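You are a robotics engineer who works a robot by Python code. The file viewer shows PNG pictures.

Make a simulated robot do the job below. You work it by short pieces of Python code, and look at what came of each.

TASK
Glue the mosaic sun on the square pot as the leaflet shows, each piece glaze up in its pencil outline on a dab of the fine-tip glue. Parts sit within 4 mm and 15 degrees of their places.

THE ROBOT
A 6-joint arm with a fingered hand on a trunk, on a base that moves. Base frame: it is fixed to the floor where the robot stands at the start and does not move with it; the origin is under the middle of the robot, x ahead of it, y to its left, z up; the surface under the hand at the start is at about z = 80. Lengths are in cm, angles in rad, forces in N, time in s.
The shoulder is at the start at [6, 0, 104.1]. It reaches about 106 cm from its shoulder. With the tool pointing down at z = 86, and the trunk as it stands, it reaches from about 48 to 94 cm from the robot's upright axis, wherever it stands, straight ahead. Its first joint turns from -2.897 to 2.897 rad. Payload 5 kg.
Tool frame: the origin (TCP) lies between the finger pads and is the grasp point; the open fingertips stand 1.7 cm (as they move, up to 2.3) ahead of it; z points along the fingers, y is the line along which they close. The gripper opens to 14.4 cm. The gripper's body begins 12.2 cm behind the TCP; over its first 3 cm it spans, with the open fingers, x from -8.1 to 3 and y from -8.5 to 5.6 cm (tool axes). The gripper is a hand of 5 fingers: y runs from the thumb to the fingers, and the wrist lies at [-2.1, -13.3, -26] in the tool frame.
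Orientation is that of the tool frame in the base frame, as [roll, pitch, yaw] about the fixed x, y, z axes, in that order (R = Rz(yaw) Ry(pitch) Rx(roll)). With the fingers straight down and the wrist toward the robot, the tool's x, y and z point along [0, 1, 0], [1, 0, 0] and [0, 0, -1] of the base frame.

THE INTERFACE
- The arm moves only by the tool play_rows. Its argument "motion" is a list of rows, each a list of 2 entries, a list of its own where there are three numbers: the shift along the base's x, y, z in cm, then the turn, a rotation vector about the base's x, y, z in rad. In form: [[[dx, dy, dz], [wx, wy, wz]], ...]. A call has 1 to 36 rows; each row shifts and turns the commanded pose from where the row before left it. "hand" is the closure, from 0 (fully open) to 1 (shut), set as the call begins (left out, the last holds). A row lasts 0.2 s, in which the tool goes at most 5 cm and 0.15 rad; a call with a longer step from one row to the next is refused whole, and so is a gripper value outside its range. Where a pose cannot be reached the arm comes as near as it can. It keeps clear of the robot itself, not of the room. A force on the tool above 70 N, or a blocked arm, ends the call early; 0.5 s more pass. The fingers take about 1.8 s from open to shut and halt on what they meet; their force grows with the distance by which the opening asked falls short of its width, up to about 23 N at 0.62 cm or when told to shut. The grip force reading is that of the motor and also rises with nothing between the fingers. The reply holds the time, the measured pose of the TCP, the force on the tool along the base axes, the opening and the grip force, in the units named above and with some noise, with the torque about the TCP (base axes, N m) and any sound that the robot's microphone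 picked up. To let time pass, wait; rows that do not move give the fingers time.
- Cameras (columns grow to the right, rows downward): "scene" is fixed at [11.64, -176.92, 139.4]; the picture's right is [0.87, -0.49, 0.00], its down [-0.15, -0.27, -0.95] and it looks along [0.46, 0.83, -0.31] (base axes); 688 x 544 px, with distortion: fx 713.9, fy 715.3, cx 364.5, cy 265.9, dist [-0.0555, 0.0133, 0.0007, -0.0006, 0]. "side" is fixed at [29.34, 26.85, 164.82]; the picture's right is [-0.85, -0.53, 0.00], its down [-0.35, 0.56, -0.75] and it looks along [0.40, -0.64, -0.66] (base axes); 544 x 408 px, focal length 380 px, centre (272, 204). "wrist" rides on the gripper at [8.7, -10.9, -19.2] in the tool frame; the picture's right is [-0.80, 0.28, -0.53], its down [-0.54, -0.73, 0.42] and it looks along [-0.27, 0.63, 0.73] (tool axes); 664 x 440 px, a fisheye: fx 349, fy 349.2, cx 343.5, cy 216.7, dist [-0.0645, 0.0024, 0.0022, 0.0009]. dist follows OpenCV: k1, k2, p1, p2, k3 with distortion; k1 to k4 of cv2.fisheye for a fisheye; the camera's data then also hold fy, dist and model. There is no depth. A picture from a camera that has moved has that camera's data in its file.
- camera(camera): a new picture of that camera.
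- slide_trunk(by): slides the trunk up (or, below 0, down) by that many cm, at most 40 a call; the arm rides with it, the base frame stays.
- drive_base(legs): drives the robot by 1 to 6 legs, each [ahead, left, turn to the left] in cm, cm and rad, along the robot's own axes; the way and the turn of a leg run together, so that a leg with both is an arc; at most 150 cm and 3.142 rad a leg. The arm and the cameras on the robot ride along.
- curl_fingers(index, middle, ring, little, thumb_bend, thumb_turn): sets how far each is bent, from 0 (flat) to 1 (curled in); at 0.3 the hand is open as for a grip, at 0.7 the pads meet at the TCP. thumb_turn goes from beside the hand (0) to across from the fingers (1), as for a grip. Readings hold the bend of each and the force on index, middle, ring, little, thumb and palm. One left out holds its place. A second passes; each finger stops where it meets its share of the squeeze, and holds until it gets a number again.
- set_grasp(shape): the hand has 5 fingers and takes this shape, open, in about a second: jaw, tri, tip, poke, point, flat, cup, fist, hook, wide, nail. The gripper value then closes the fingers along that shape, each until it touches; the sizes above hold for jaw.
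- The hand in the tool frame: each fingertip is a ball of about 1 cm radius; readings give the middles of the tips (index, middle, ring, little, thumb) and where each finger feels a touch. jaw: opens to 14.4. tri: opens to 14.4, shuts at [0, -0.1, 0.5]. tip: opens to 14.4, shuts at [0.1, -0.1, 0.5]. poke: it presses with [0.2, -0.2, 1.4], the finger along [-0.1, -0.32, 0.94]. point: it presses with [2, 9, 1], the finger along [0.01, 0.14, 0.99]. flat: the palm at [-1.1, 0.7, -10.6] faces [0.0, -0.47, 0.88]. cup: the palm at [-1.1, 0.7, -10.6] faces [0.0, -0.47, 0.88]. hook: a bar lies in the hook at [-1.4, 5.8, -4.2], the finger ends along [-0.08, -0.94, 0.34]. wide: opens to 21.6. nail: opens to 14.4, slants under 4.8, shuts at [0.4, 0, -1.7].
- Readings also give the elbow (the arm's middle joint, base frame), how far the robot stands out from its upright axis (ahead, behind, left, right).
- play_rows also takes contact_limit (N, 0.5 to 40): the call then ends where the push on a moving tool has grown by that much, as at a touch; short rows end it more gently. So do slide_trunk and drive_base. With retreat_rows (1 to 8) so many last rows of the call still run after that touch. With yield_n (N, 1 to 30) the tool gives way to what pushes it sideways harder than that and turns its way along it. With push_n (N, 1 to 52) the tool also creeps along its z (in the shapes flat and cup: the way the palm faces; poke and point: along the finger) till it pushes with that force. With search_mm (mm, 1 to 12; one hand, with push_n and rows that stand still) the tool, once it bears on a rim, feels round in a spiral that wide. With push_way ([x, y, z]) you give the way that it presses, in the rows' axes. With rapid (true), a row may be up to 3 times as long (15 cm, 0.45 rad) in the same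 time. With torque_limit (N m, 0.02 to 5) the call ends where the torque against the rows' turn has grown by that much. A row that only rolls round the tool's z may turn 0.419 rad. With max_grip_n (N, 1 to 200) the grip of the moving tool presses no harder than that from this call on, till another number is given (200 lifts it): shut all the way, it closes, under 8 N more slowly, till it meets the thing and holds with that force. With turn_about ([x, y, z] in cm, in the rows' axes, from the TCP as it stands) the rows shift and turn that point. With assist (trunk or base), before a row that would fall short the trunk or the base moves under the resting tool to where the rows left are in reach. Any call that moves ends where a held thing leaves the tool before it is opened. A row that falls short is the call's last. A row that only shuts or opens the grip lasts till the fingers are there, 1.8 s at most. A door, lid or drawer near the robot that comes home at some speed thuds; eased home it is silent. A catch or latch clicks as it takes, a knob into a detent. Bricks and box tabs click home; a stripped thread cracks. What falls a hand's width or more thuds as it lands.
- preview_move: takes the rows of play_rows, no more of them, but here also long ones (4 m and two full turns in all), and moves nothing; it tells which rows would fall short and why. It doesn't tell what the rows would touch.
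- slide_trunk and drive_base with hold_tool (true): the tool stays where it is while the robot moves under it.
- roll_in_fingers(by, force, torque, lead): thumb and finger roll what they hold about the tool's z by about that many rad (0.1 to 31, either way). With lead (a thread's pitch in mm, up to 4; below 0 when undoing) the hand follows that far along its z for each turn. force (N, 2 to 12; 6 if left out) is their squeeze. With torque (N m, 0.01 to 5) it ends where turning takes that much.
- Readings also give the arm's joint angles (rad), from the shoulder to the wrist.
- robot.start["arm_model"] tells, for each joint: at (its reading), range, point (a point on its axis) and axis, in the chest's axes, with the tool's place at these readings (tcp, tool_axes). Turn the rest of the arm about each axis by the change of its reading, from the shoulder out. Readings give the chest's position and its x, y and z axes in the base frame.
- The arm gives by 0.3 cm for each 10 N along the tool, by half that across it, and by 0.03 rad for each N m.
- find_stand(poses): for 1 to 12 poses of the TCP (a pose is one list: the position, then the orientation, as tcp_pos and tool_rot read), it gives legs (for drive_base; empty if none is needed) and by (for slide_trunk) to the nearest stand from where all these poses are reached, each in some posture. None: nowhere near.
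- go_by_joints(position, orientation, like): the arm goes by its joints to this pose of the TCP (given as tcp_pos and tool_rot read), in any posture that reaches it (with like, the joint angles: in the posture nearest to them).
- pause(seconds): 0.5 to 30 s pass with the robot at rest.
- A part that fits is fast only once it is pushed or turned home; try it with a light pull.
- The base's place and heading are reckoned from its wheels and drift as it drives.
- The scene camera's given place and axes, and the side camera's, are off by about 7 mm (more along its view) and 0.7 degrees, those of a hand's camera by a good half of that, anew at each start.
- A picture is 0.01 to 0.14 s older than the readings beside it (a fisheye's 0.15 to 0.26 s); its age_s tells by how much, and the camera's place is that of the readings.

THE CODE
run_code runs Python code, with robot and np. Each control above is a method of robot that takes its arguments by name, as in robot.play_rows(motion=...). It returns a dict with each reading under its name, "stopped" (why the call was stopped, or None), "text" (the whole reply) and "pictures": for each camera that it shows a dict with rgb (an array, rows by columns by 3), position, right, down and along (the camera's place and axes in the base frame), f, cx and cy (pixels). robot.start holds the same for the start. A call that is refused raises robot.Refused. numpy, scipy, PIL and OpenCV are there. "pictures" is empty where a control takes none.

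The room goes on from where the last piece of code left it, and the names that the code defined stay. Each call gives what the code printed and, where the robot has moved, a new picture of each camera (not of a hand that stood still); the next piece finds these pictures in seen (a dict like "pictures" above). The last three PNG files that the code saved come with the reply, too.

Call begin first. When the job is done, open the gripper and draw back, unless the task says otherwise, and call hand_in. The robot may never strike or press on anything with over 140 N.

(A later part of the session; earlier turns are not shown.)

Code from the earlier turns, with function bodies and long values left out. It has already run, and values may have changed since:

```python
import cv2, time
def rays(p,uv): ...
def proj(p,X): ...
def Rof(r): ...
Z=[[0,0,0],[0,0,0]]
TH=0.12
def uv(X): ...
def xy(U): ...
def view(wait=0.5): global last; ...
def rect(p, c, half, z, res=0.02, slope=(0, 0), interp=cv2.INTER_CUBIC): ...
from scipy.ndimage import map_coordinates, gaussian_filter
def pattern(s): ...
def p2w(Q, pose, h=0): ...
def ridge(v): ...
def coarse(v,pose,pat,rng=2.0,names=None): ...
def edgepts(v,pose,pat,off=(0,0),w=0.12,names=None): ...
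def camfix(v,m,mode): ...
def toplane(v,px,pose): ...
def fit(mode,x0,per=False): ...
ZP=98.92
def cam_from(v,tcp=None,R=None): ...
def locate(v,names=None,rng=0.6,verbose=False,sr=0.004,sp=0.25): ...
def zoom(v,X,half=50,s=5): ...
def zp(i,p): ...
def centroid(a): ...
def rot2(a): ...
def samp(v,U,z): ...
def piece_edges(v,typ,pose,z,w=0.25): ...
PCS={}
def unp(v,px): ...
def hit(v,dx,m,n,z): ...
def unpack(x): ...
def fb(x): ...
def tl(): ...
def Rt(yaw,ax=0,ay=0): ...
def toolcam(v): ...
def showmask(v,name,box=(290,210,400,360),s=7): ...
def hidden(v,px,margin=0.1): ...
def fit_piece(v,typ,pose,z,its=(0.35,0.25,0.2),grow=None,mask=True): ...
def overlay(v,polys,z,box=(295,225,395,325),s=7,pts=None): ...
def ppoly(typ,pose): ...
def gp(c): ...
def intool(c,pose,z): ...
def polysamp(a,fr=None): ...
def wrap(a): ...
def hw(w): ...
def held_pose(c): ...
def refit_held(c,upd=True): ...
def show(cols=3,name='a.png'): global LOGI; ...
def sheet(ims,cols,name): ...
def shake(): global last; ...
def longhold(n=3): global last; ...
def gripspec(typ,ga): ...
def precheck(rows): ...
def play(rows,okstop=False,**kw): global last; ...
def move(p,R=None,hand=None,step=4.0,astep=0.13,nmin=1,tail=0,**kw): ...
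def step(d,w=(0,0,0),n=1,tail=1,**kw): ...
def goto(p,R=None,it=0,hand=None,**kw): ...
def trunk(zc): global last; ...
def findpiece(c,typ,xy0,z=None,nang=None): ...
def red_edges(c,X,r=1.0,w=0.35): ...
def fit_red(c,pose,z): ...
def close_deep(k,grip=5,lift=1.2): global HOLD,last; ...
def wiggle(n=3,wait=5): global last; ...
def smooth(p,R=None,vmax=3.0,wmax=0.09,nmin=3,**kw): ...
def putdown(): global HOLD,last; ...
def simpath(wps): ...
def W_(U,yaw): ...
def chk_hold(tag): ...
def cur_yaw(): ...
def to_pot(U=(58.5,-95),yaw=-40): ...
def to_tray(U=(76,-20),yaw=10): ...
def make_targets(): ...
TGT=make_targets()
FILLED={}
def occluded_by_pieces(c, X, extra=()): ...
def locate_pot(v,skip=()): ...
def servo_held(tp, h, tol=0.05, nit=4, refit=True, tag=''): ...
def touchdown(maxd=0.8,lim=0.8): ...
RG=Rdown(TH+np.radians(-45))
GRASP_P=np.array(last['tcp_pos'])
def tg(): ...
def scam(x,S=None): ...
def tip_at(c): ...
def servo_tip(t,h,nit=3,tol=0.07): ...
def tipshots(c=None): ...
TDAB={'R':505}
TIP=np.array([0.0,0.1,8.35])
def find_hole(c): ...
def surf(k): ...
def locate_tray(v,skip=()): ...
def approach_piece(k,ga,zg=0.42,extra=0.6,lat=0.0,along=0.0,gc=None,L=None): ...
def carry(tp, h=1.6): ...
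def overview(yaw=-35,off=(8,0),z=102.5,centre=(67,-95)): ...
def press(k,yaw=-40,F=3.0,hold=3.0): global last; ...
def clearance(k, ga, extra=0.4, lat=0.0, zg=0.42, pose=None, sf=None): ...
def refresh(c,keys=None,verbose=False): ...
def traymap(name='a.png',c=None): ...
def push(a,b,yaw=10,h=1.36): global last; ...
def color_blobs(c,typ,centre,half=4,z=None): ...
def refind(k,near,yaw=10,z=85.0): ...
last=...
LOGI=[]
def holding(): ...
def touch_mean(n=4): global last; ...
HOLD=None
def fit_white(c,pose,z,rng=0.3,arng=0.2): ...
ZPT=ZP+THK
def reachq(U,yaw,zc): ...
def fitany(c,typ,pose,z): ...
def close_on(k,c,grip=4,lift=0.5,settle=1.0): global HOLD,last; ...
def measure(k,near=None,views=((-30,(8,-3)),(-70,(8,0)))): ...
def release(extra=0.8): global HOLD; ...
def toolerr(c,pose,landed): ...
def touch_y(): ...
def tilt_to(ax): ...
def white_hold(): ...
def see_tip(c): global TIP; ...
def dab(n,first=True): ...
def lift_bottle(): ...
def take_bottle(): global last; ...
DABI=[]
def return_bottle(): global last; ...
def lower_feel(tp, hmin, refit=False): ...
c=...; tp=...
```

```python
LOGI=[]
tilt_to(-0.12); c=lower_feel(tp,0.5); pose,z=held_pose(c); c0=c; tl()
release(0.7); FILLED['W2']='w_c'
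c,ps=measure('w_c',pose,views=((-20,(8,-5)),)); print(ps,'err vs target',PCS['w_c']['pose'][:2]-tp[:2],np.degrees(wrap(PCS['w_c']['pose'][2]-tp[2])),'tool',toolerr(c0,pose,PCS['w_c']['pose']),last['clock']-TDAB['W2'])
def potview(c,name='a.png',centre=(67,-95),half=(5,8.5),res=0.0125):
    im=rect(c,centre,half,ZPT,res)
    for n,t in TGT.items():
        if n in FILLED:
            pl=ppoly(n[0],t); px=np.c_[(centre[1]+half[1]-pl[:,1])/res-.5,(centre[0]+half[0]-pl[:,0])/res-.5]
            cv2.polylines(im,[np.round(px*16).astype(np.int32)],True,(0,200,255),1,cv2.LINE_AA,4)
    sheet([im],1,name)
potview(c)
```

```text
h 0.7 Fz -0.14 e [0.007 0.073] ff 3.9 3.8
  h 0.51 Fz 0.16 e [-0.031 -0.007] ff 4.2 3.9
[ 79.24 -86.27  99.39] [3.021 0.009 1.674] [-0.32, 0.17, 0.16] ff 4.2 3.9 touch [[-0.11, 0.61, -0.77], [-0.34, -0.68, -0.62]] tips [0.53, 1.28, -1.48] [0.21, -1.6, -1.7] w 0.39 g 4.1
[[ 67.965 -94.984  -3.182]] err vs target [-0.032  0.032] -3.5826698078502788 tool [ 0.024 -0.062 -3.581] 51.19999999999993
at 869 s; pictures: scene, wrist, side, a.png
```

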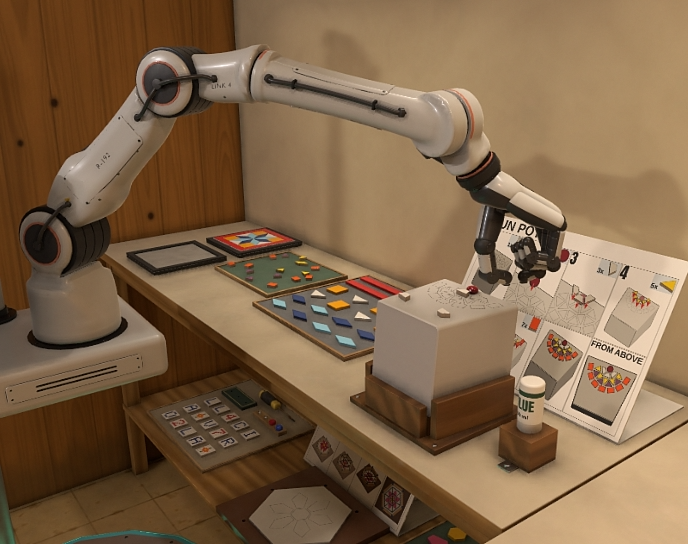

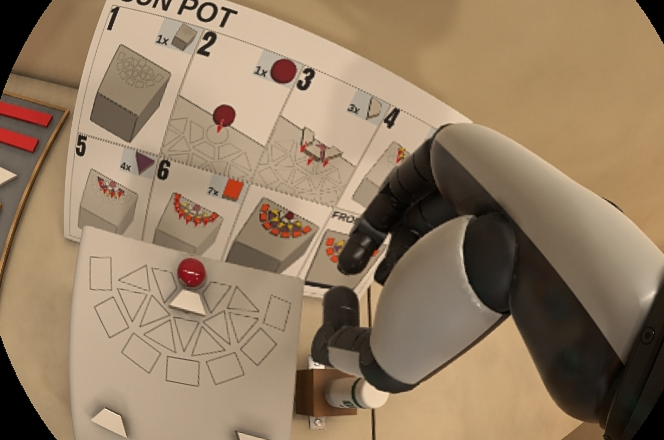

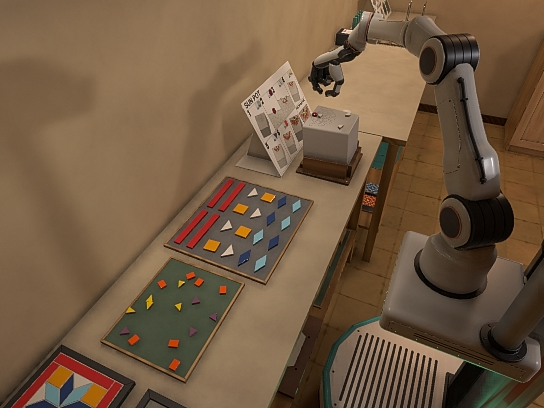

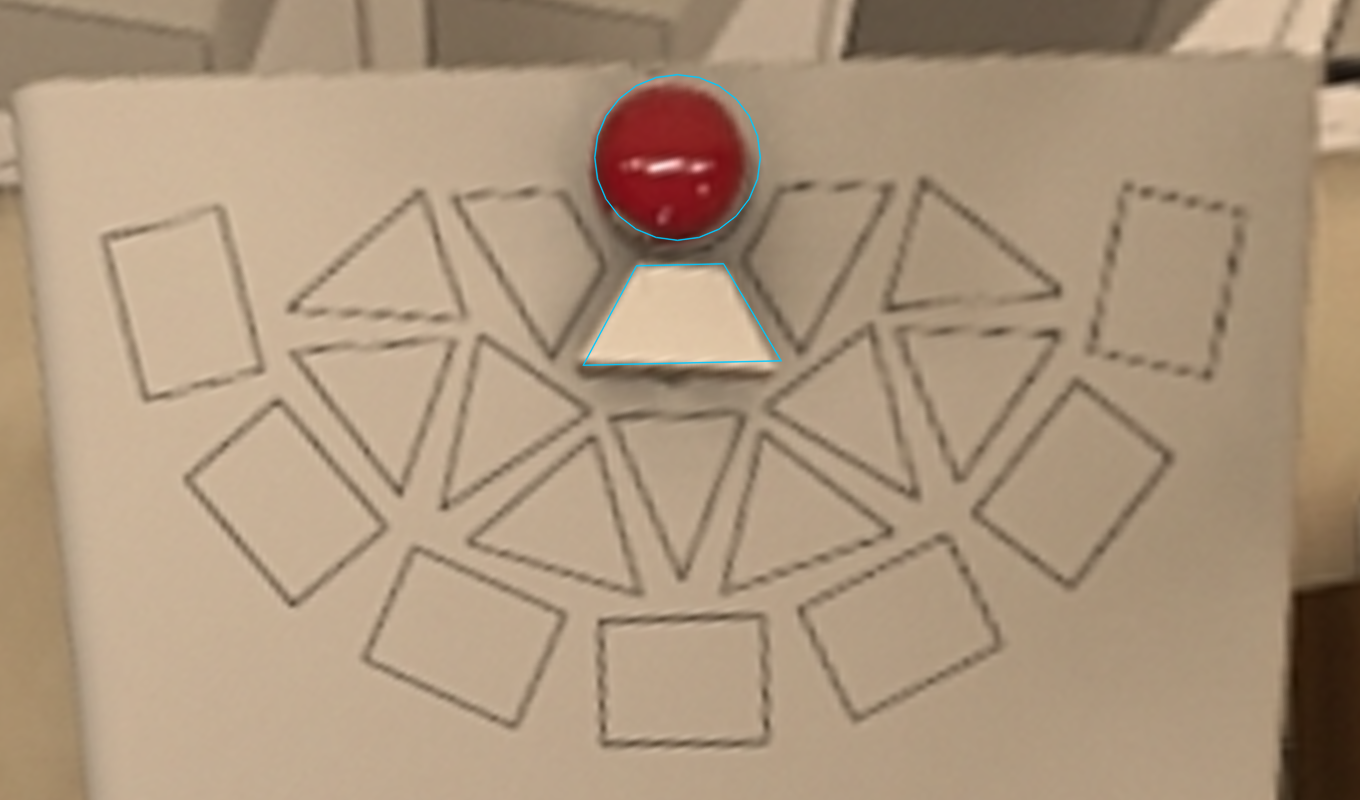

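```python
def to_poke():
    global last
    if last['shape']!='poke':
        if last['tcp_pos'][2]<102.4: move(np.r_[last['tcp_pos'][:2],102.8],nmin=1)
        last=robot.set_grasp(shape='poke')
def nudge_test(k,dirn,yaw=-40,side=None):
    # push the piece sideways with the poke nail's corner; dirn = way of the push (table frame, rad)
    pc=PCS[k]; d=np.array([np.cos(dirn),np.sin(dirn)]); pl=ppoly(pc['t'],pc['pose']); ext=((pl-pc['pose'][:2])@(-d)).max()
    R=Rt(TH+np.radians(yaw)); tipo=np.array(last['fingertips'][0]); start=pc['pose'][:2]-d*(ext+1.15)
    smooth(xy(np.r_[start,ZP+2.7])-R@tipo,R,vmax=4); c=locate_pot(view()); step(xy(np.r_[start,ZP+1.42])-(c['tcp']+c['R']@tipo),n=4,contact_limit=2)
    for i in range(10):
        step(xy(np.r_[d*0.09,0]),tail=1); f=last['finger forces'][0]
        if f>0.8: break
    tc=last.get('touch'); tc=None if not tc or tc[0] is None else uv(np.array(last['tcp_pos'])+Rof(last)@tc[0])-np.r_[pc['pose'][:2],ZP]
    print('nudge',k,'steps',i,'force',f,'at',tc); step(xy(np.r_[-d*0.3,0.1]),tail=0); step((0,0,1.6),n=2,tail=0); return f
to_poke(); press('w_c',hold=2.0)
p0=PCS['w_c']['pose'].copy()
nudge_test('w_c',0.0)
c,ps=measure('w_c',views=((-20,(8,-5)),)); print(ps-p0)
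```

```text
press w_c height 0.76 force 2.5 at [0.096 0.102 0.799] t 879.9
nudge w_c steps 5 force 1.3 at [-0.334 -0.263  0.716]
[[0. 0. 0.]]
at 890 s; pictures: scene, wrist, side
```

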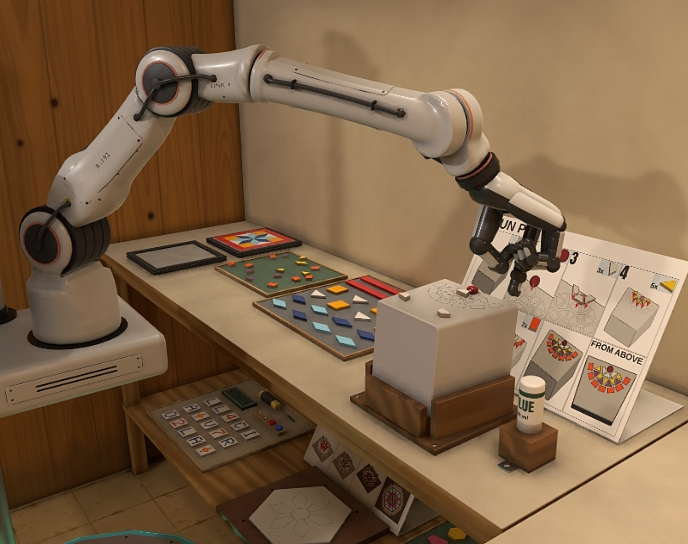

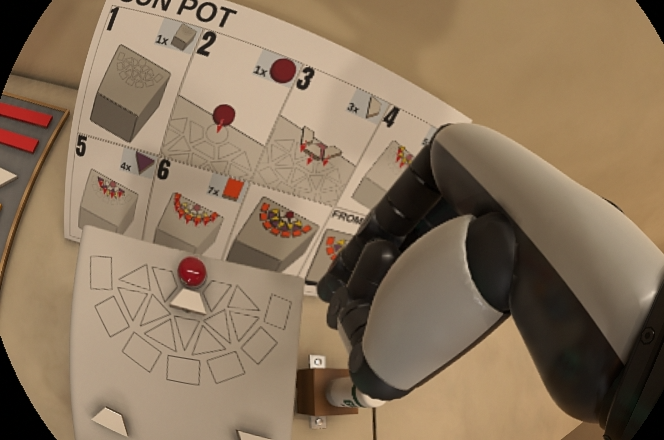

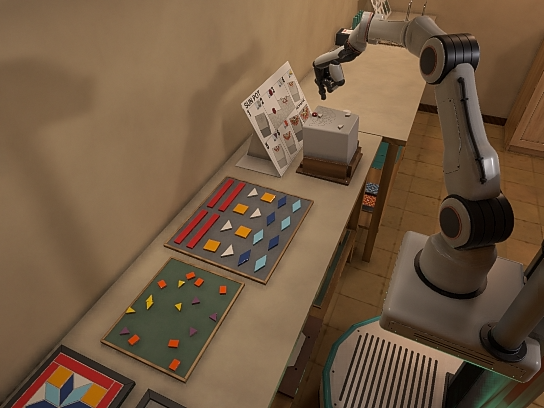

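```python
PCS['w_c']['fixed']=True
def dab_check(c,n):
    im=gaussian_filter(rect(c,TGT[n][:2],0.8,ZP+0.05,0.02).astype(float).mean(2),2); yy,xx=np.mgrid[:80,:80]; r=np.hypot(yy-39.5,xx-39.5)*0.02
    base=np.median(im[(r>0.48)&(r<0.7)]); m=(im>base*1.1)&(r<0.6)
    if m.sum()<20: print('dab not seen',im[r<0.3].mean()/base); return None
    off=np.array([0.8-(yy[m].mean()+.5)*0.02,0.8-(xx[m].mean()+.5)*0.02]); print('dab seen',n,'off',off,'area',round(m.sum()*4e-4,2),'contrast',round(im[r<0.25].mean()/base,2)); return off
def glue(n):
    take_bottle(); c=dab(n); off=dab_check(c,n); return_bottle(); return off
def errs(k,n):
    p=PCS[k]['pose']; t=TGT[n]; return np.r_[(p[:2]-t[:2])*10,np.degrees(wrap(p[2]-t[2]))].round(1)
def place_white(k,n,ga,ax,hmin=0.5):
    pc=PCS[k]; tp=TGT[n]
    smooth(*W_((60,-97,103),-20),hand=hw(2),vmax=4.8,wmax=0.14)
    c=approach_piece(k,ga,extra=0.4,lat=0.2)
    if not close_on(k,c,lift=0.5,settle=0.5): raise RuntimeError('pick failed')
    carry(tp,1.4); tilt_to(ax); white_hold(); HOLD['a']+=0.04; HOLD['p'][0]+=0.02
    c=servo_held(tp,0.8,refit=False,nit=1,tag='hover'); c=lower_feel(tp,hmin); pose,z=held_pose(c); c0=c
    LOGI.append(overlay(c,[ppoly('W',pose),(ppoly('W',tp),ZP,(255,0,255))],z))
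    release(0.7); FILLED[n]=k; print('released',last['clock']-TDAB[n])
    c,ps=measure(k,pose,views=((-30,(8,-5)),)); print('ERR mm,deg',errs(k,n),'tool',toolerr(c0,pose,pc['pose'])); return c
off=glue('W1')
if off is not None: c=place_white('w_r','W1',np.pi,-0.12); potview(c)
sheet(DABI,2,'b.png'); DABI=[]; show(name='c.png')
```

```text
tip [ 0.017 -0.052  8.25 ] 0.64
dab W1 err [ 0.025 -0.032 -0.09 ] tip height at stop -0.11 stopped True t 913.3
dab seen W1 off [0.023 0.047] area 0.51 contrast 1.41
bottle seat dz 0.15 hole err [ 0.111 -0.011]
approach w_r it 3 err [ 0.103 -0.053 -0.028] frac 0.47 n (57, 0) pose [ 59.259 -90.592   2.955]
before [ 0.104 -0.111 -0.82  -1.585]
[ 69.87 -82.91  99.05] [3.1   0.004 1.49 ] [-0.18, 0.26, -0.23] ff 3.2 3.4 touch [[-0.09, 0.45, -0.73], [-0.19, -0.79, -0.65]] tips [0.51, 1.21, -1.47] [0.34, -1.6, -1.75] w 0.57 g 4.6
touch [-0.108  0.475 -0.677 -0.165 -0.805 -0.723]
touch [-0.11   0.482 -0.694 -0.268 -0.674 -0.74 ] y -0.176 was -0.111
hover servo it 1 err [ 0.005  0.073 -0.012] -0.1 n (35, 0) hold [ 0.054 -0.236 -0.76 ] -1.595
  h 0.81 Fz -0.25 e [0.007 0.074] ff 3.7 3.8
  h 0.73 Fz -0.51 e [ 0.026 -0.077] ff 3.8 3.8
  h 0.57 Fz -0.02 e [-0.058  0.035] ff 3.7 3.9
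  h 0.5 Fz -0.06 e [ 0.007 -0.047] ff 3.8 3.9
released 45.5
ERR mm,deg [-0.9  0.1 -1.3] tool [-0.095 -0.011 -1.432]
at 962 s; pictures: scene, wrist, side, a.png, b.png, c.png
```

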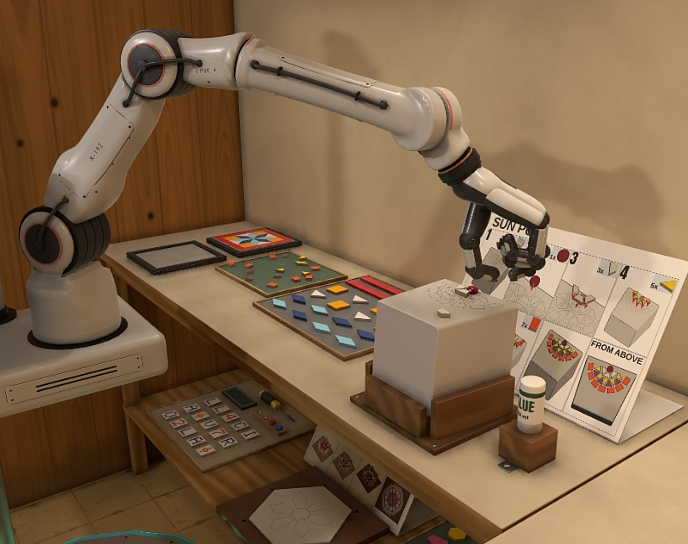

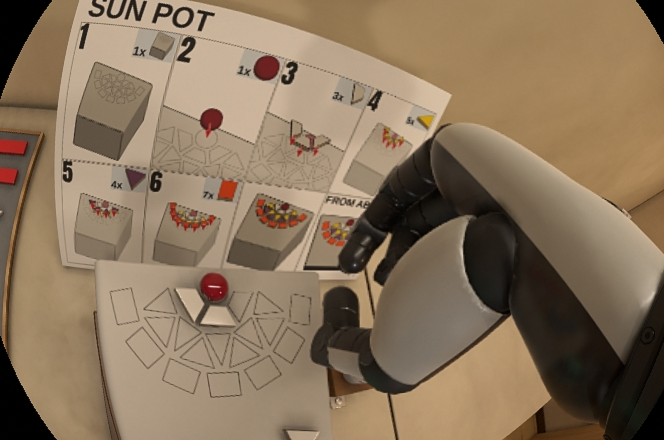

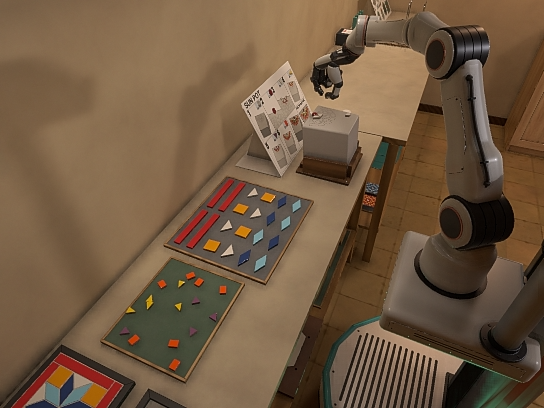

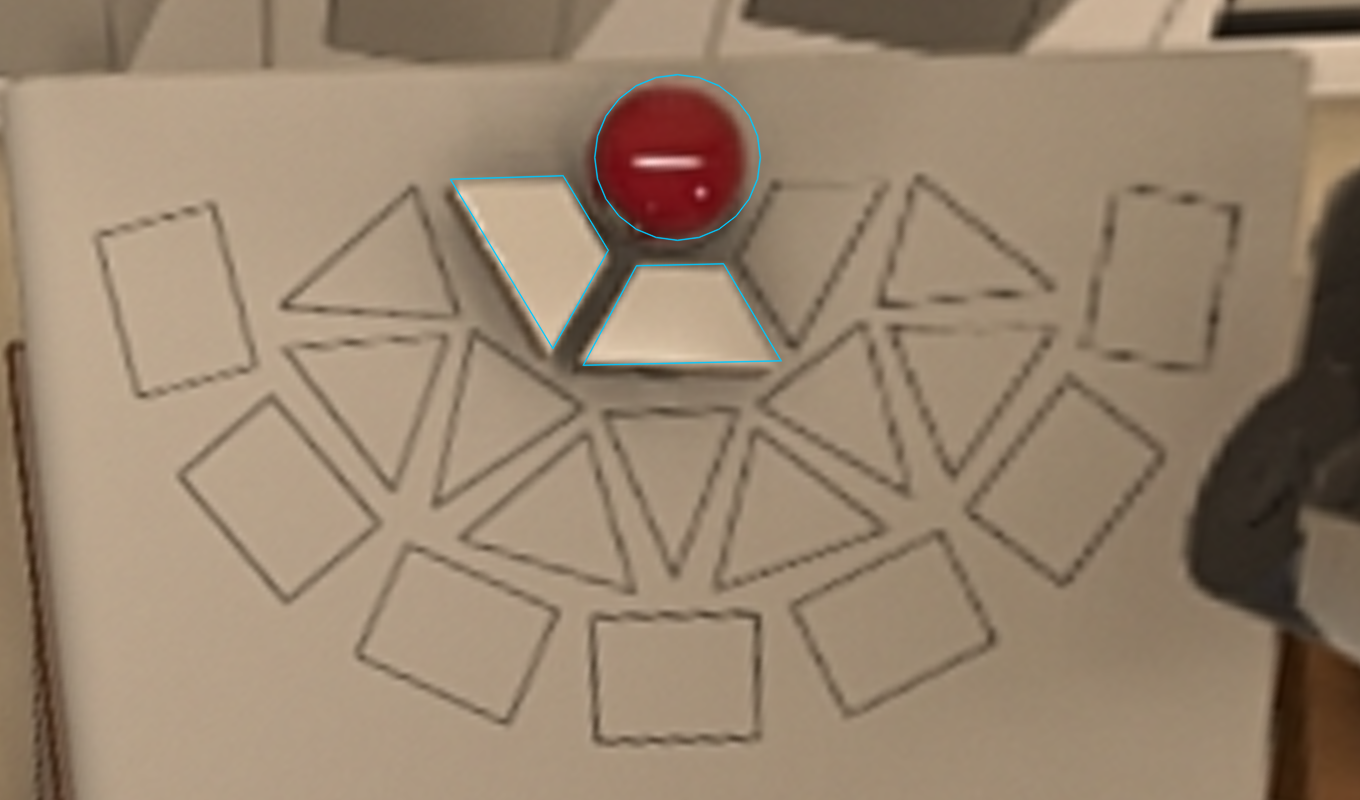

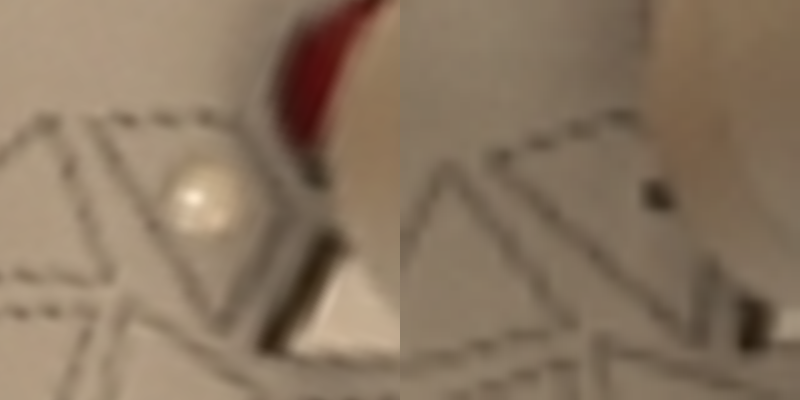

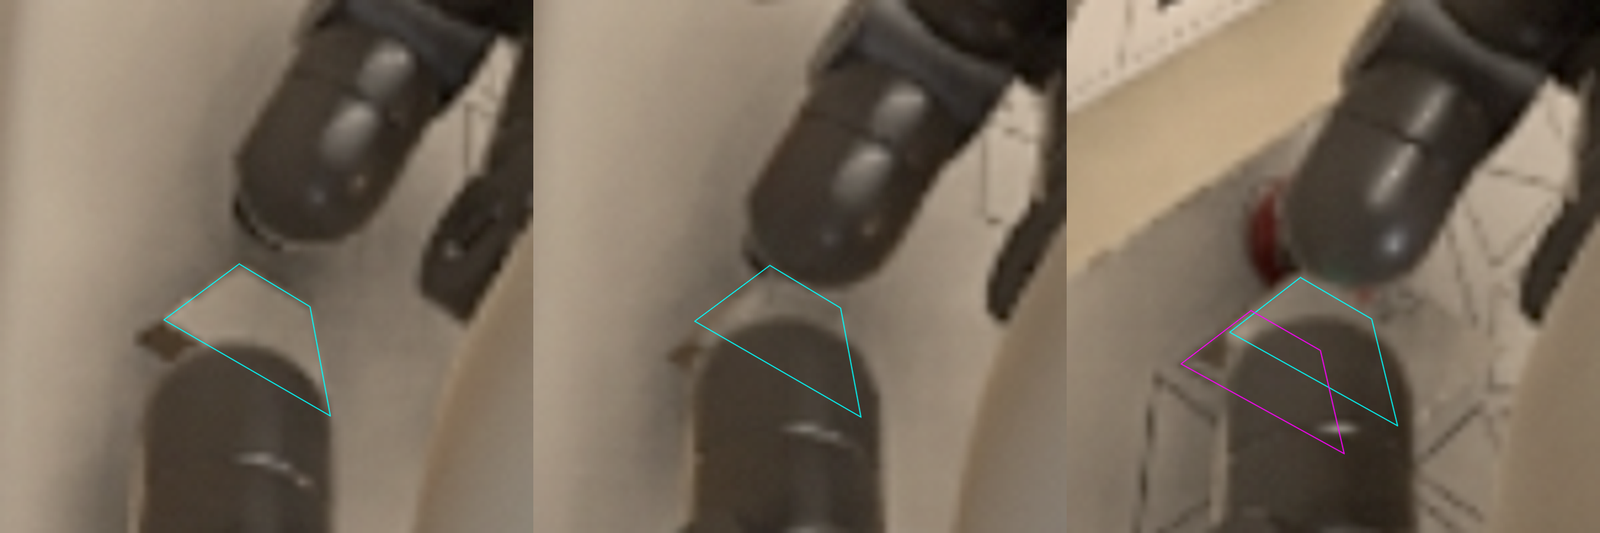

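```python
to_poke(); press('w_r',hold=2.0)
off=glue('W3')
if off is not None: c=place_white('w_b','W3',0,0.08); potview(c)
sheet(DABI,2,'b.png'); DABI=[]; show(name='c.png')
```

```text
press w_r height 0.83 force 4.2 at [ 0.324 -0.085  0.765] t 972.1
tip [-0.047 -0.087  8.25 ] 0.59
dab W3 err [-0.038  0.017  0.011] tip height at stop -0.05 stopped True t 996.1
dab seen W3 off [ 0.029 -0.109] area 0.48 contrast 1.36
bottle seat dz 0.0 hole err [-0.055  0.086]
approach w_b it 1 err [ 0.1   -0.061 -0.023] frac 0.62 n (214, 0) pose [ 59.308 -99.718  -0.227]
before [ 0.101  0.044 -0.82   1.565]
[ 70.8  -92.14  99.11] [3.106 0.    1.467] [0.2, 0.03, 0.33] ff 3.6 3.7 touch [[-0.18, 0.51, -0.74], [-0.22, -0.68, -0.65]] tips [0.33, 1.32, -1.56] [0.31, -1.53, -1.65] w 0.45 g 4.0
touch [-0.103  0.49  -0.705 -0.183 -0.7   -0.695]
touch [-0.096  0.524 -0.674 -0.142 -0.726 -0.632] y -0.021 was 0.044
hover servo it 1 err [-0.013 -0.02  -0.031] -0.2 n (37, 0) hold [ 0.051 -0.081 -0.76 ] 1.555
  h 0.84 Fz 0.12 e [-0.015 -0.018] ff 3.1 3.1
  h 0.72 Fz 0.25 e [-0.039  0.007] ff 3.2 3.1
  h 0.49 Fz 0.19 e [-0.003  0.111] ff 3.5 3.4
  h 0.45 Fz -0.01 e [0.009 0.001] ff 3.5 3.5
released 45.89999999999998
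ERR mm,deg [-0.6 -0.   7.3] tool [-0.044  0.024  7.162]
at 1047 s; pictures: scene, wrist, side, a.png, b.png, c.png
```

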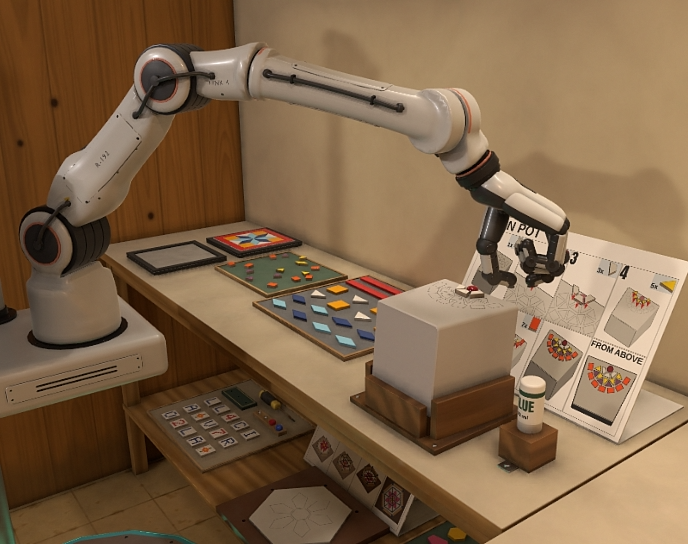

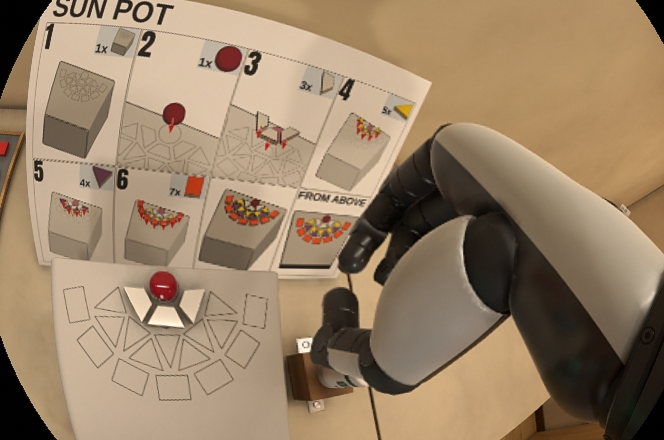

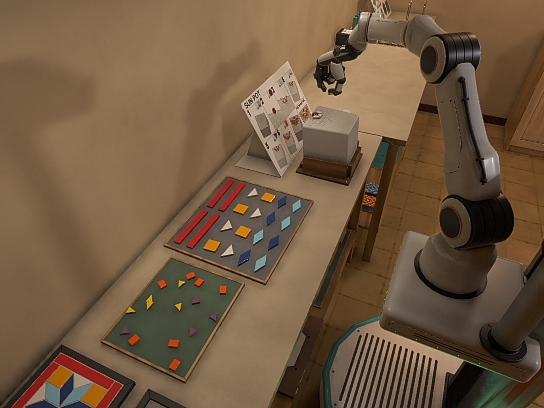

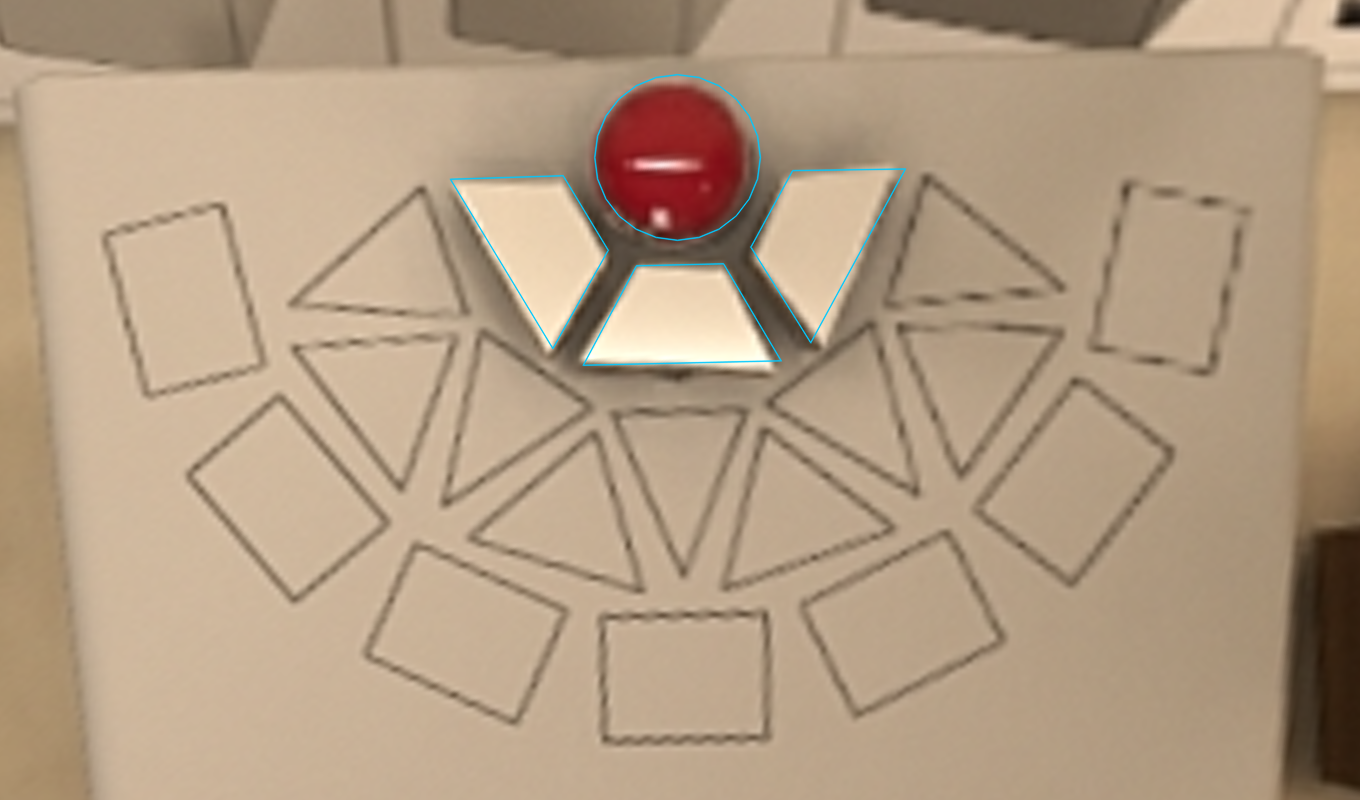

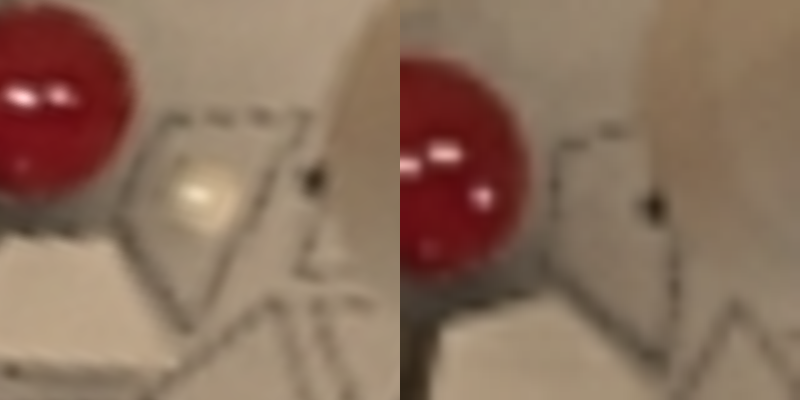

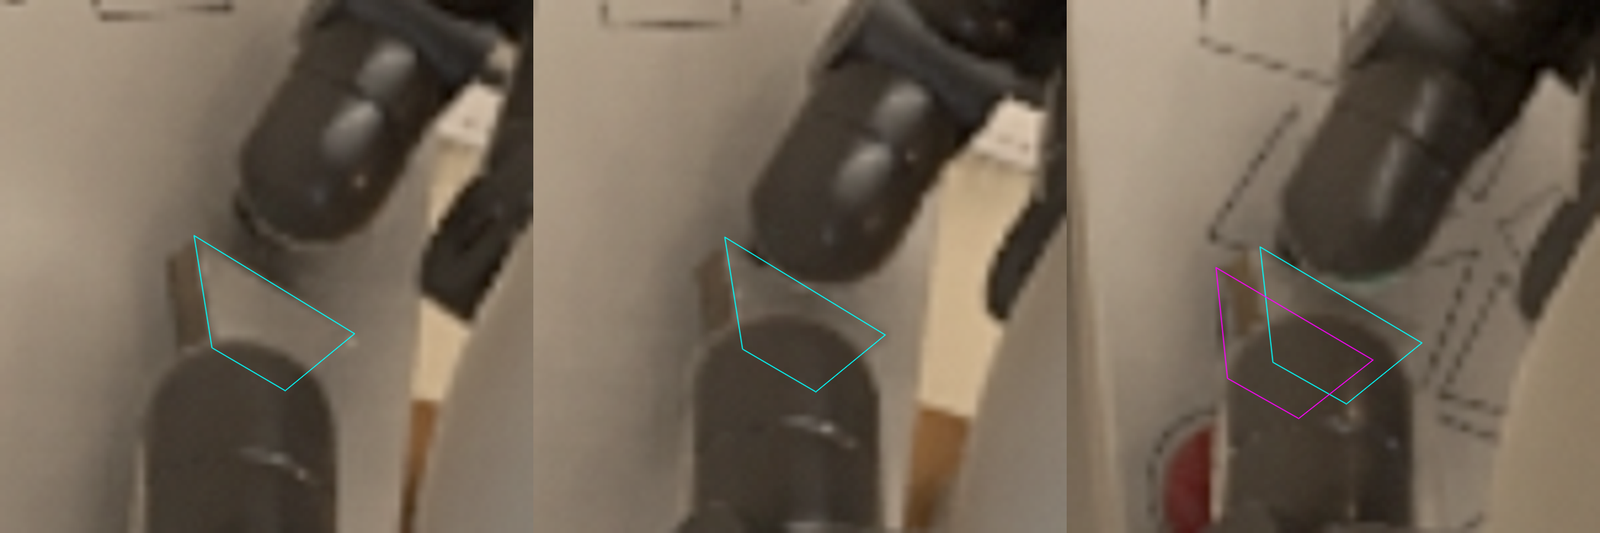

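```python
to_poke(); press('w_b',hold=2.0)
for k in ('w_r','w_b'):
    if nudge_test(k,PCS[k]['pose'][2]+np.pi)>0.8: PCS[k]['fixed']=True
c=overview(-30,(8,-4),centre=(68,-95))
for k,n in (('w_r','W1'),('w_c','W2'),('w_b','W3')):
    r=fit_white(c,PCS[k]['pose'],ZPT); print(k,r['pose']-PCS[k]['pose'],errs(k,n))
last=robot.set_grasp(shape='nail'); play([Z]*2,hand=hw(2.6))
to_tray((78,-26),10); c=locate_tray(view()); refresh(c); traymap()
for k in PCS:
    if k[0]=='y':
        print(k,[(round(np.degrees(wrap(PCS[k]['pose'][2]+ga))),clearance(k,ga,0.5)) for ga in (0,np.pi)])
```

```text
press w_b height 0.81 force 5.0 at [ 0.273 -0.366  0.966] t 1057.5
nudge w_r steps 5 force 1.7 at [-0.38   0.271  0.752]
nudge w_b steps 4 force 0.9 at [-0.375 -0.53   0.72 ]
w_r [-0.013 -0.013 -0.013] [-0.9  0.1 -1.3]
w_c [0.    0.    0.013] [-0.3  0.3 -3.6]
w_b [ 0.     0.013 -0.012] [-0.6 -0.   7.3]
y_a [(-168, (9, None)), (12, (np.float64(0.66), 'y_c'))]
y_b [(-68, (np.float64(-0.3), 'y_c')), (112, (np.float64(-0.3), 'y_c'))]
y_c [(111, (np.float64(-0.3), 'y_b')), (-69, (np.float64(-0.3), 'y_b'))]
y_d [(100, (np.float64(-0.13), 'o_e')), (-80, (np.float64(-0.06), 'o_e'))]
y_e [(139, (9, None)), (-41, (9, None))]
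at 1088 s; pictures: scene, wrist, side, a.png
```

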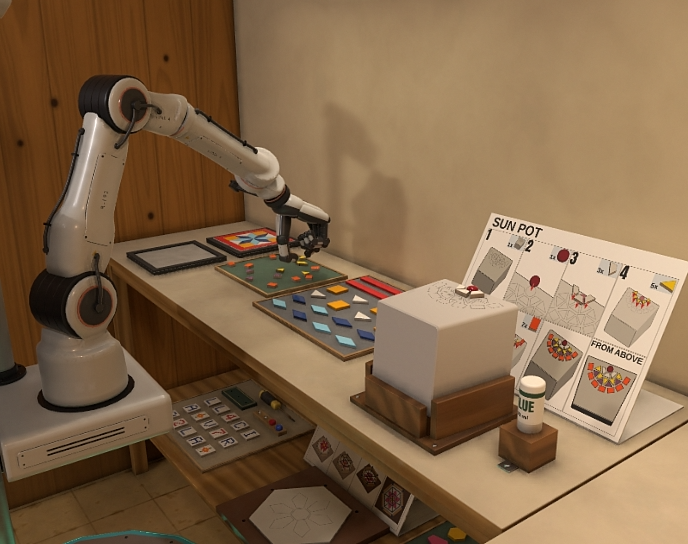

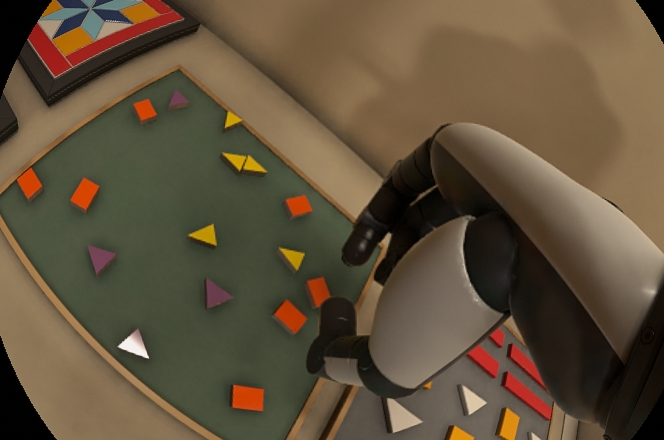

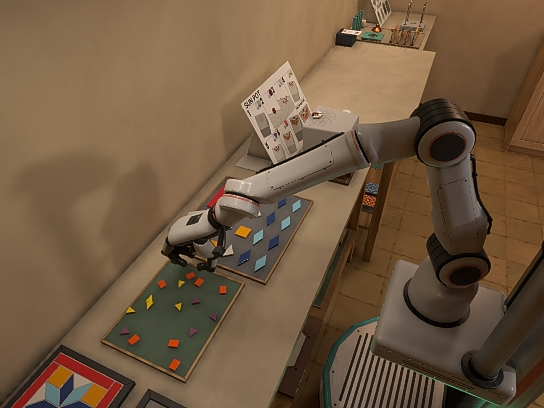

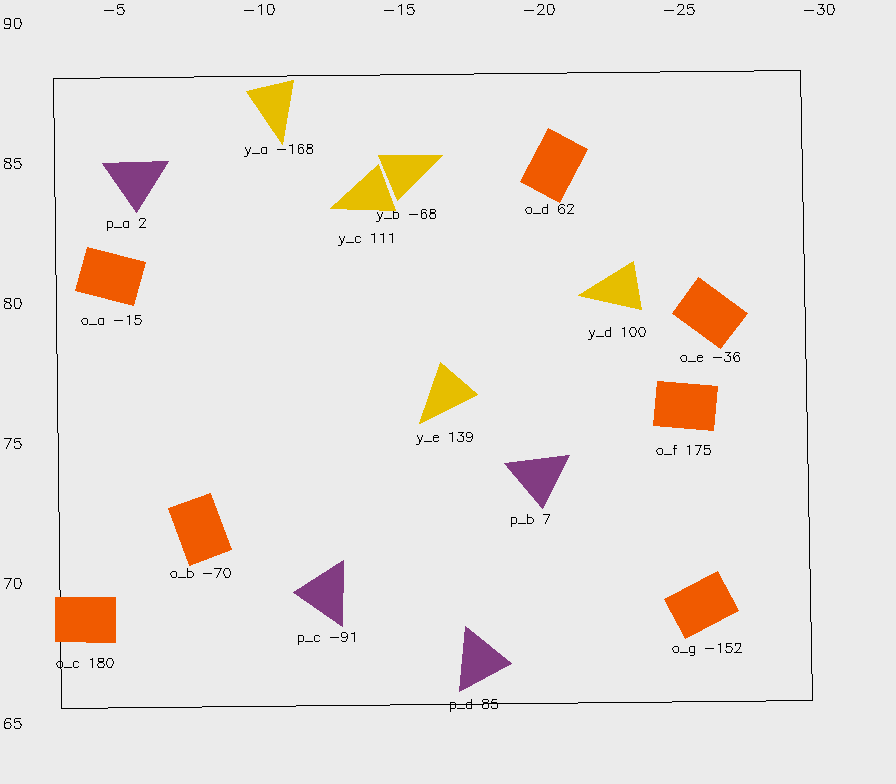

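```python
GA_T=np.pi+0.11; GA_I=-0.14
c=approach_piece('y_e',GA_T,extra=0.5,lat=0.1)
if close_on('y_e',c,lift=0.45): wiggle(4,5)
show()
```

```text
approach y_e it 2 err [0.01  0.074 0.054] frac 0.98 n 5 pose [ 76.947 -16.926   2.4  ]
before [ 0.278  0.187 -0.89  -1.45 ]
[78.18 -7.65 81.05] [ 3.098 -0.002  1.07 ] [0.05, 0.0, -0.14] ff 3.8 3.5 touch [[0.37, 0.9, -0.66], [0.5, -1.25, -0.66]] tips [0.34, 1.49, -1.54] [0.31, -1.94, -1.83] w 1.19 g 4.2
touch [ 0.432  0.9   -0.685  0.512 -1.195 -0.667]
held [ 0.364  0.116 -0.763 -1.475] frac 0.45 rms 0.01 edges 3
[78.02 -7.68 81.  ] [3.099 0.003 1.073] [0.01, 0.02, -0.07] ff 3.9 3.9 touch [[0.69, 0.84, -0.64], [0.64, -1.19, -0.71]] tips [0.41, 1.56, -1.52] [0.3, -2.02, -1.72] w 1.18 g 3.5
held [ 0.394  0.107 -0.763 -1.464] frac 0.49 rms 0.018 edges 3
[78.03 -7.63 81.07] [ 3.099 -0.003  1.067] [0.04, 0.04, -0.11] ff 3.9 3.8 touch [[0.61, 0.92, -0.61], [0.59, -1.18, -0.72]] tips [0.37, 1.52, -1.63] [0.3, -2.02, -1.72] w 1.18 g 4.0
held [ 0.393  0.098 -0.764 -1.468] frac 0.49 rms 0.017 edges 3
[78.08 -7.61 81.03] [3.1   0.004 1.073] [-0.05, -0.1, 0.13] ff 3.8 3.7 touch [[0.73, 0.8, -0.64], [0.65, -1.22, -0.81]] tips [0.37, 1.52, -1.63] [0.3, -2.02, -1.72] w 1.18 g 3.8
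held [ 0.402  0.109 -0.763 -1.471] frac 0.51 rms 0.029 edges 3
[78.17 -7.6  81.05] [3.101 0.    1.072] [-0.16, 0.08, -0.09] ff 3.8 3.7 touch [[0.73, 0.89, -0.63], [0.6, -1.17, -0.68]] tips [0.37, 1.52, -1.63] [0.3, -2.02, -1.72] w 1.18 g 4.1
held [ 0.402  0.11  -0.763 -1.456] frac 0.51 rms 0.014 edges 3
at 1126 s; pictures: scene, wrist, side, a.png
```

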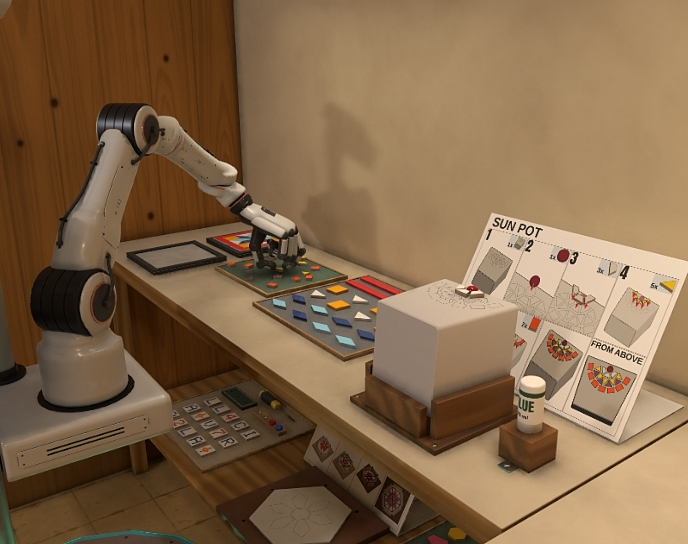

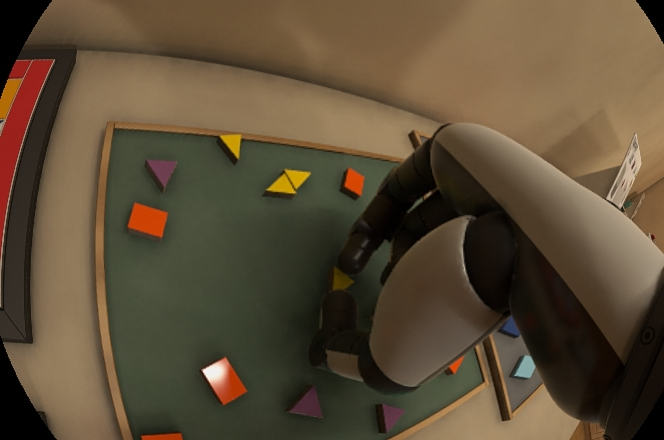

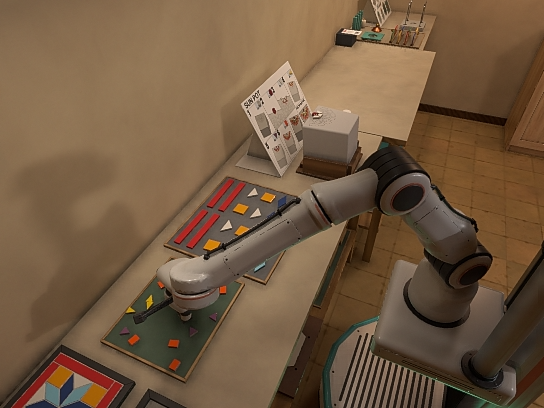

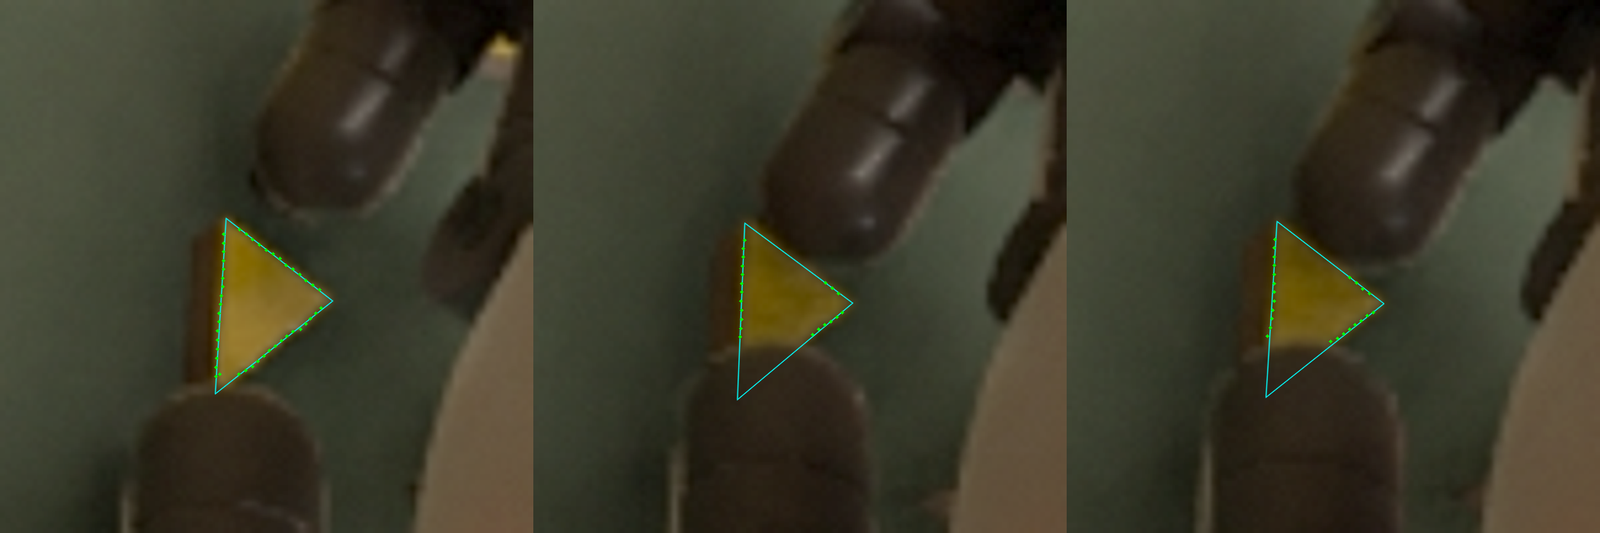

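```python
def stage(tp):
    k=HOLD['k']; tp=np.array(tp,float)
    c=dict(tcp=np.array(last['tcp_pos']),R=Rof(last)); pose,z=held_pose(c); yaw=np.degrees(wrap(np.radians(cur_yaw())+tp[2]-pose[2]))
    if yaw>100: yaw-=360
    to_pot(tp[:2],float(np.clip(yaw,-60,10))); carry(tp,1.0)
    c=servo_held(tp,0.4,nit=1,tag='hover'); pose0,z0=held_pose(c); a0=HOLD['p'].copy()
    play([[[0,0,-0.05],[0,0,0]]]*16,contact_limit=1.0,okstop=True); last_=robot.pause(seconds=0.5)
    c=locate_pot(view()); pose,z=held_pose(c); print('set down: hang',round(z-ZPT,3),'Fz',last['mean force'][2]); c0=c
    LOGI.append(overlay(c,[ppoly(HOLD['t'],pose)],z))
    release(0.9); c,ps=measure(k,pose,views=((-30,(8,-3)),)); print('staged',k,PCS[k]['pose'],'tool err',toolerr(c0,pose,PCS[k]['pose'])); return c
c=stage((59,-90.7,np.radians(168))); show()
```

```text
hover servo it 1 err [-0.01  -0.021 -0.024] -0.3 n (42, 0) hold [ 0.44   0.103 -0.764] -1.436
set down: hang 0.153 Fz 0.09
staged y_e [ 59.023 -90.804   2.916] tool err [-0.041  0.135 -1.206]
at 1153 s; pictures: scene, wrist, side, a.png
```

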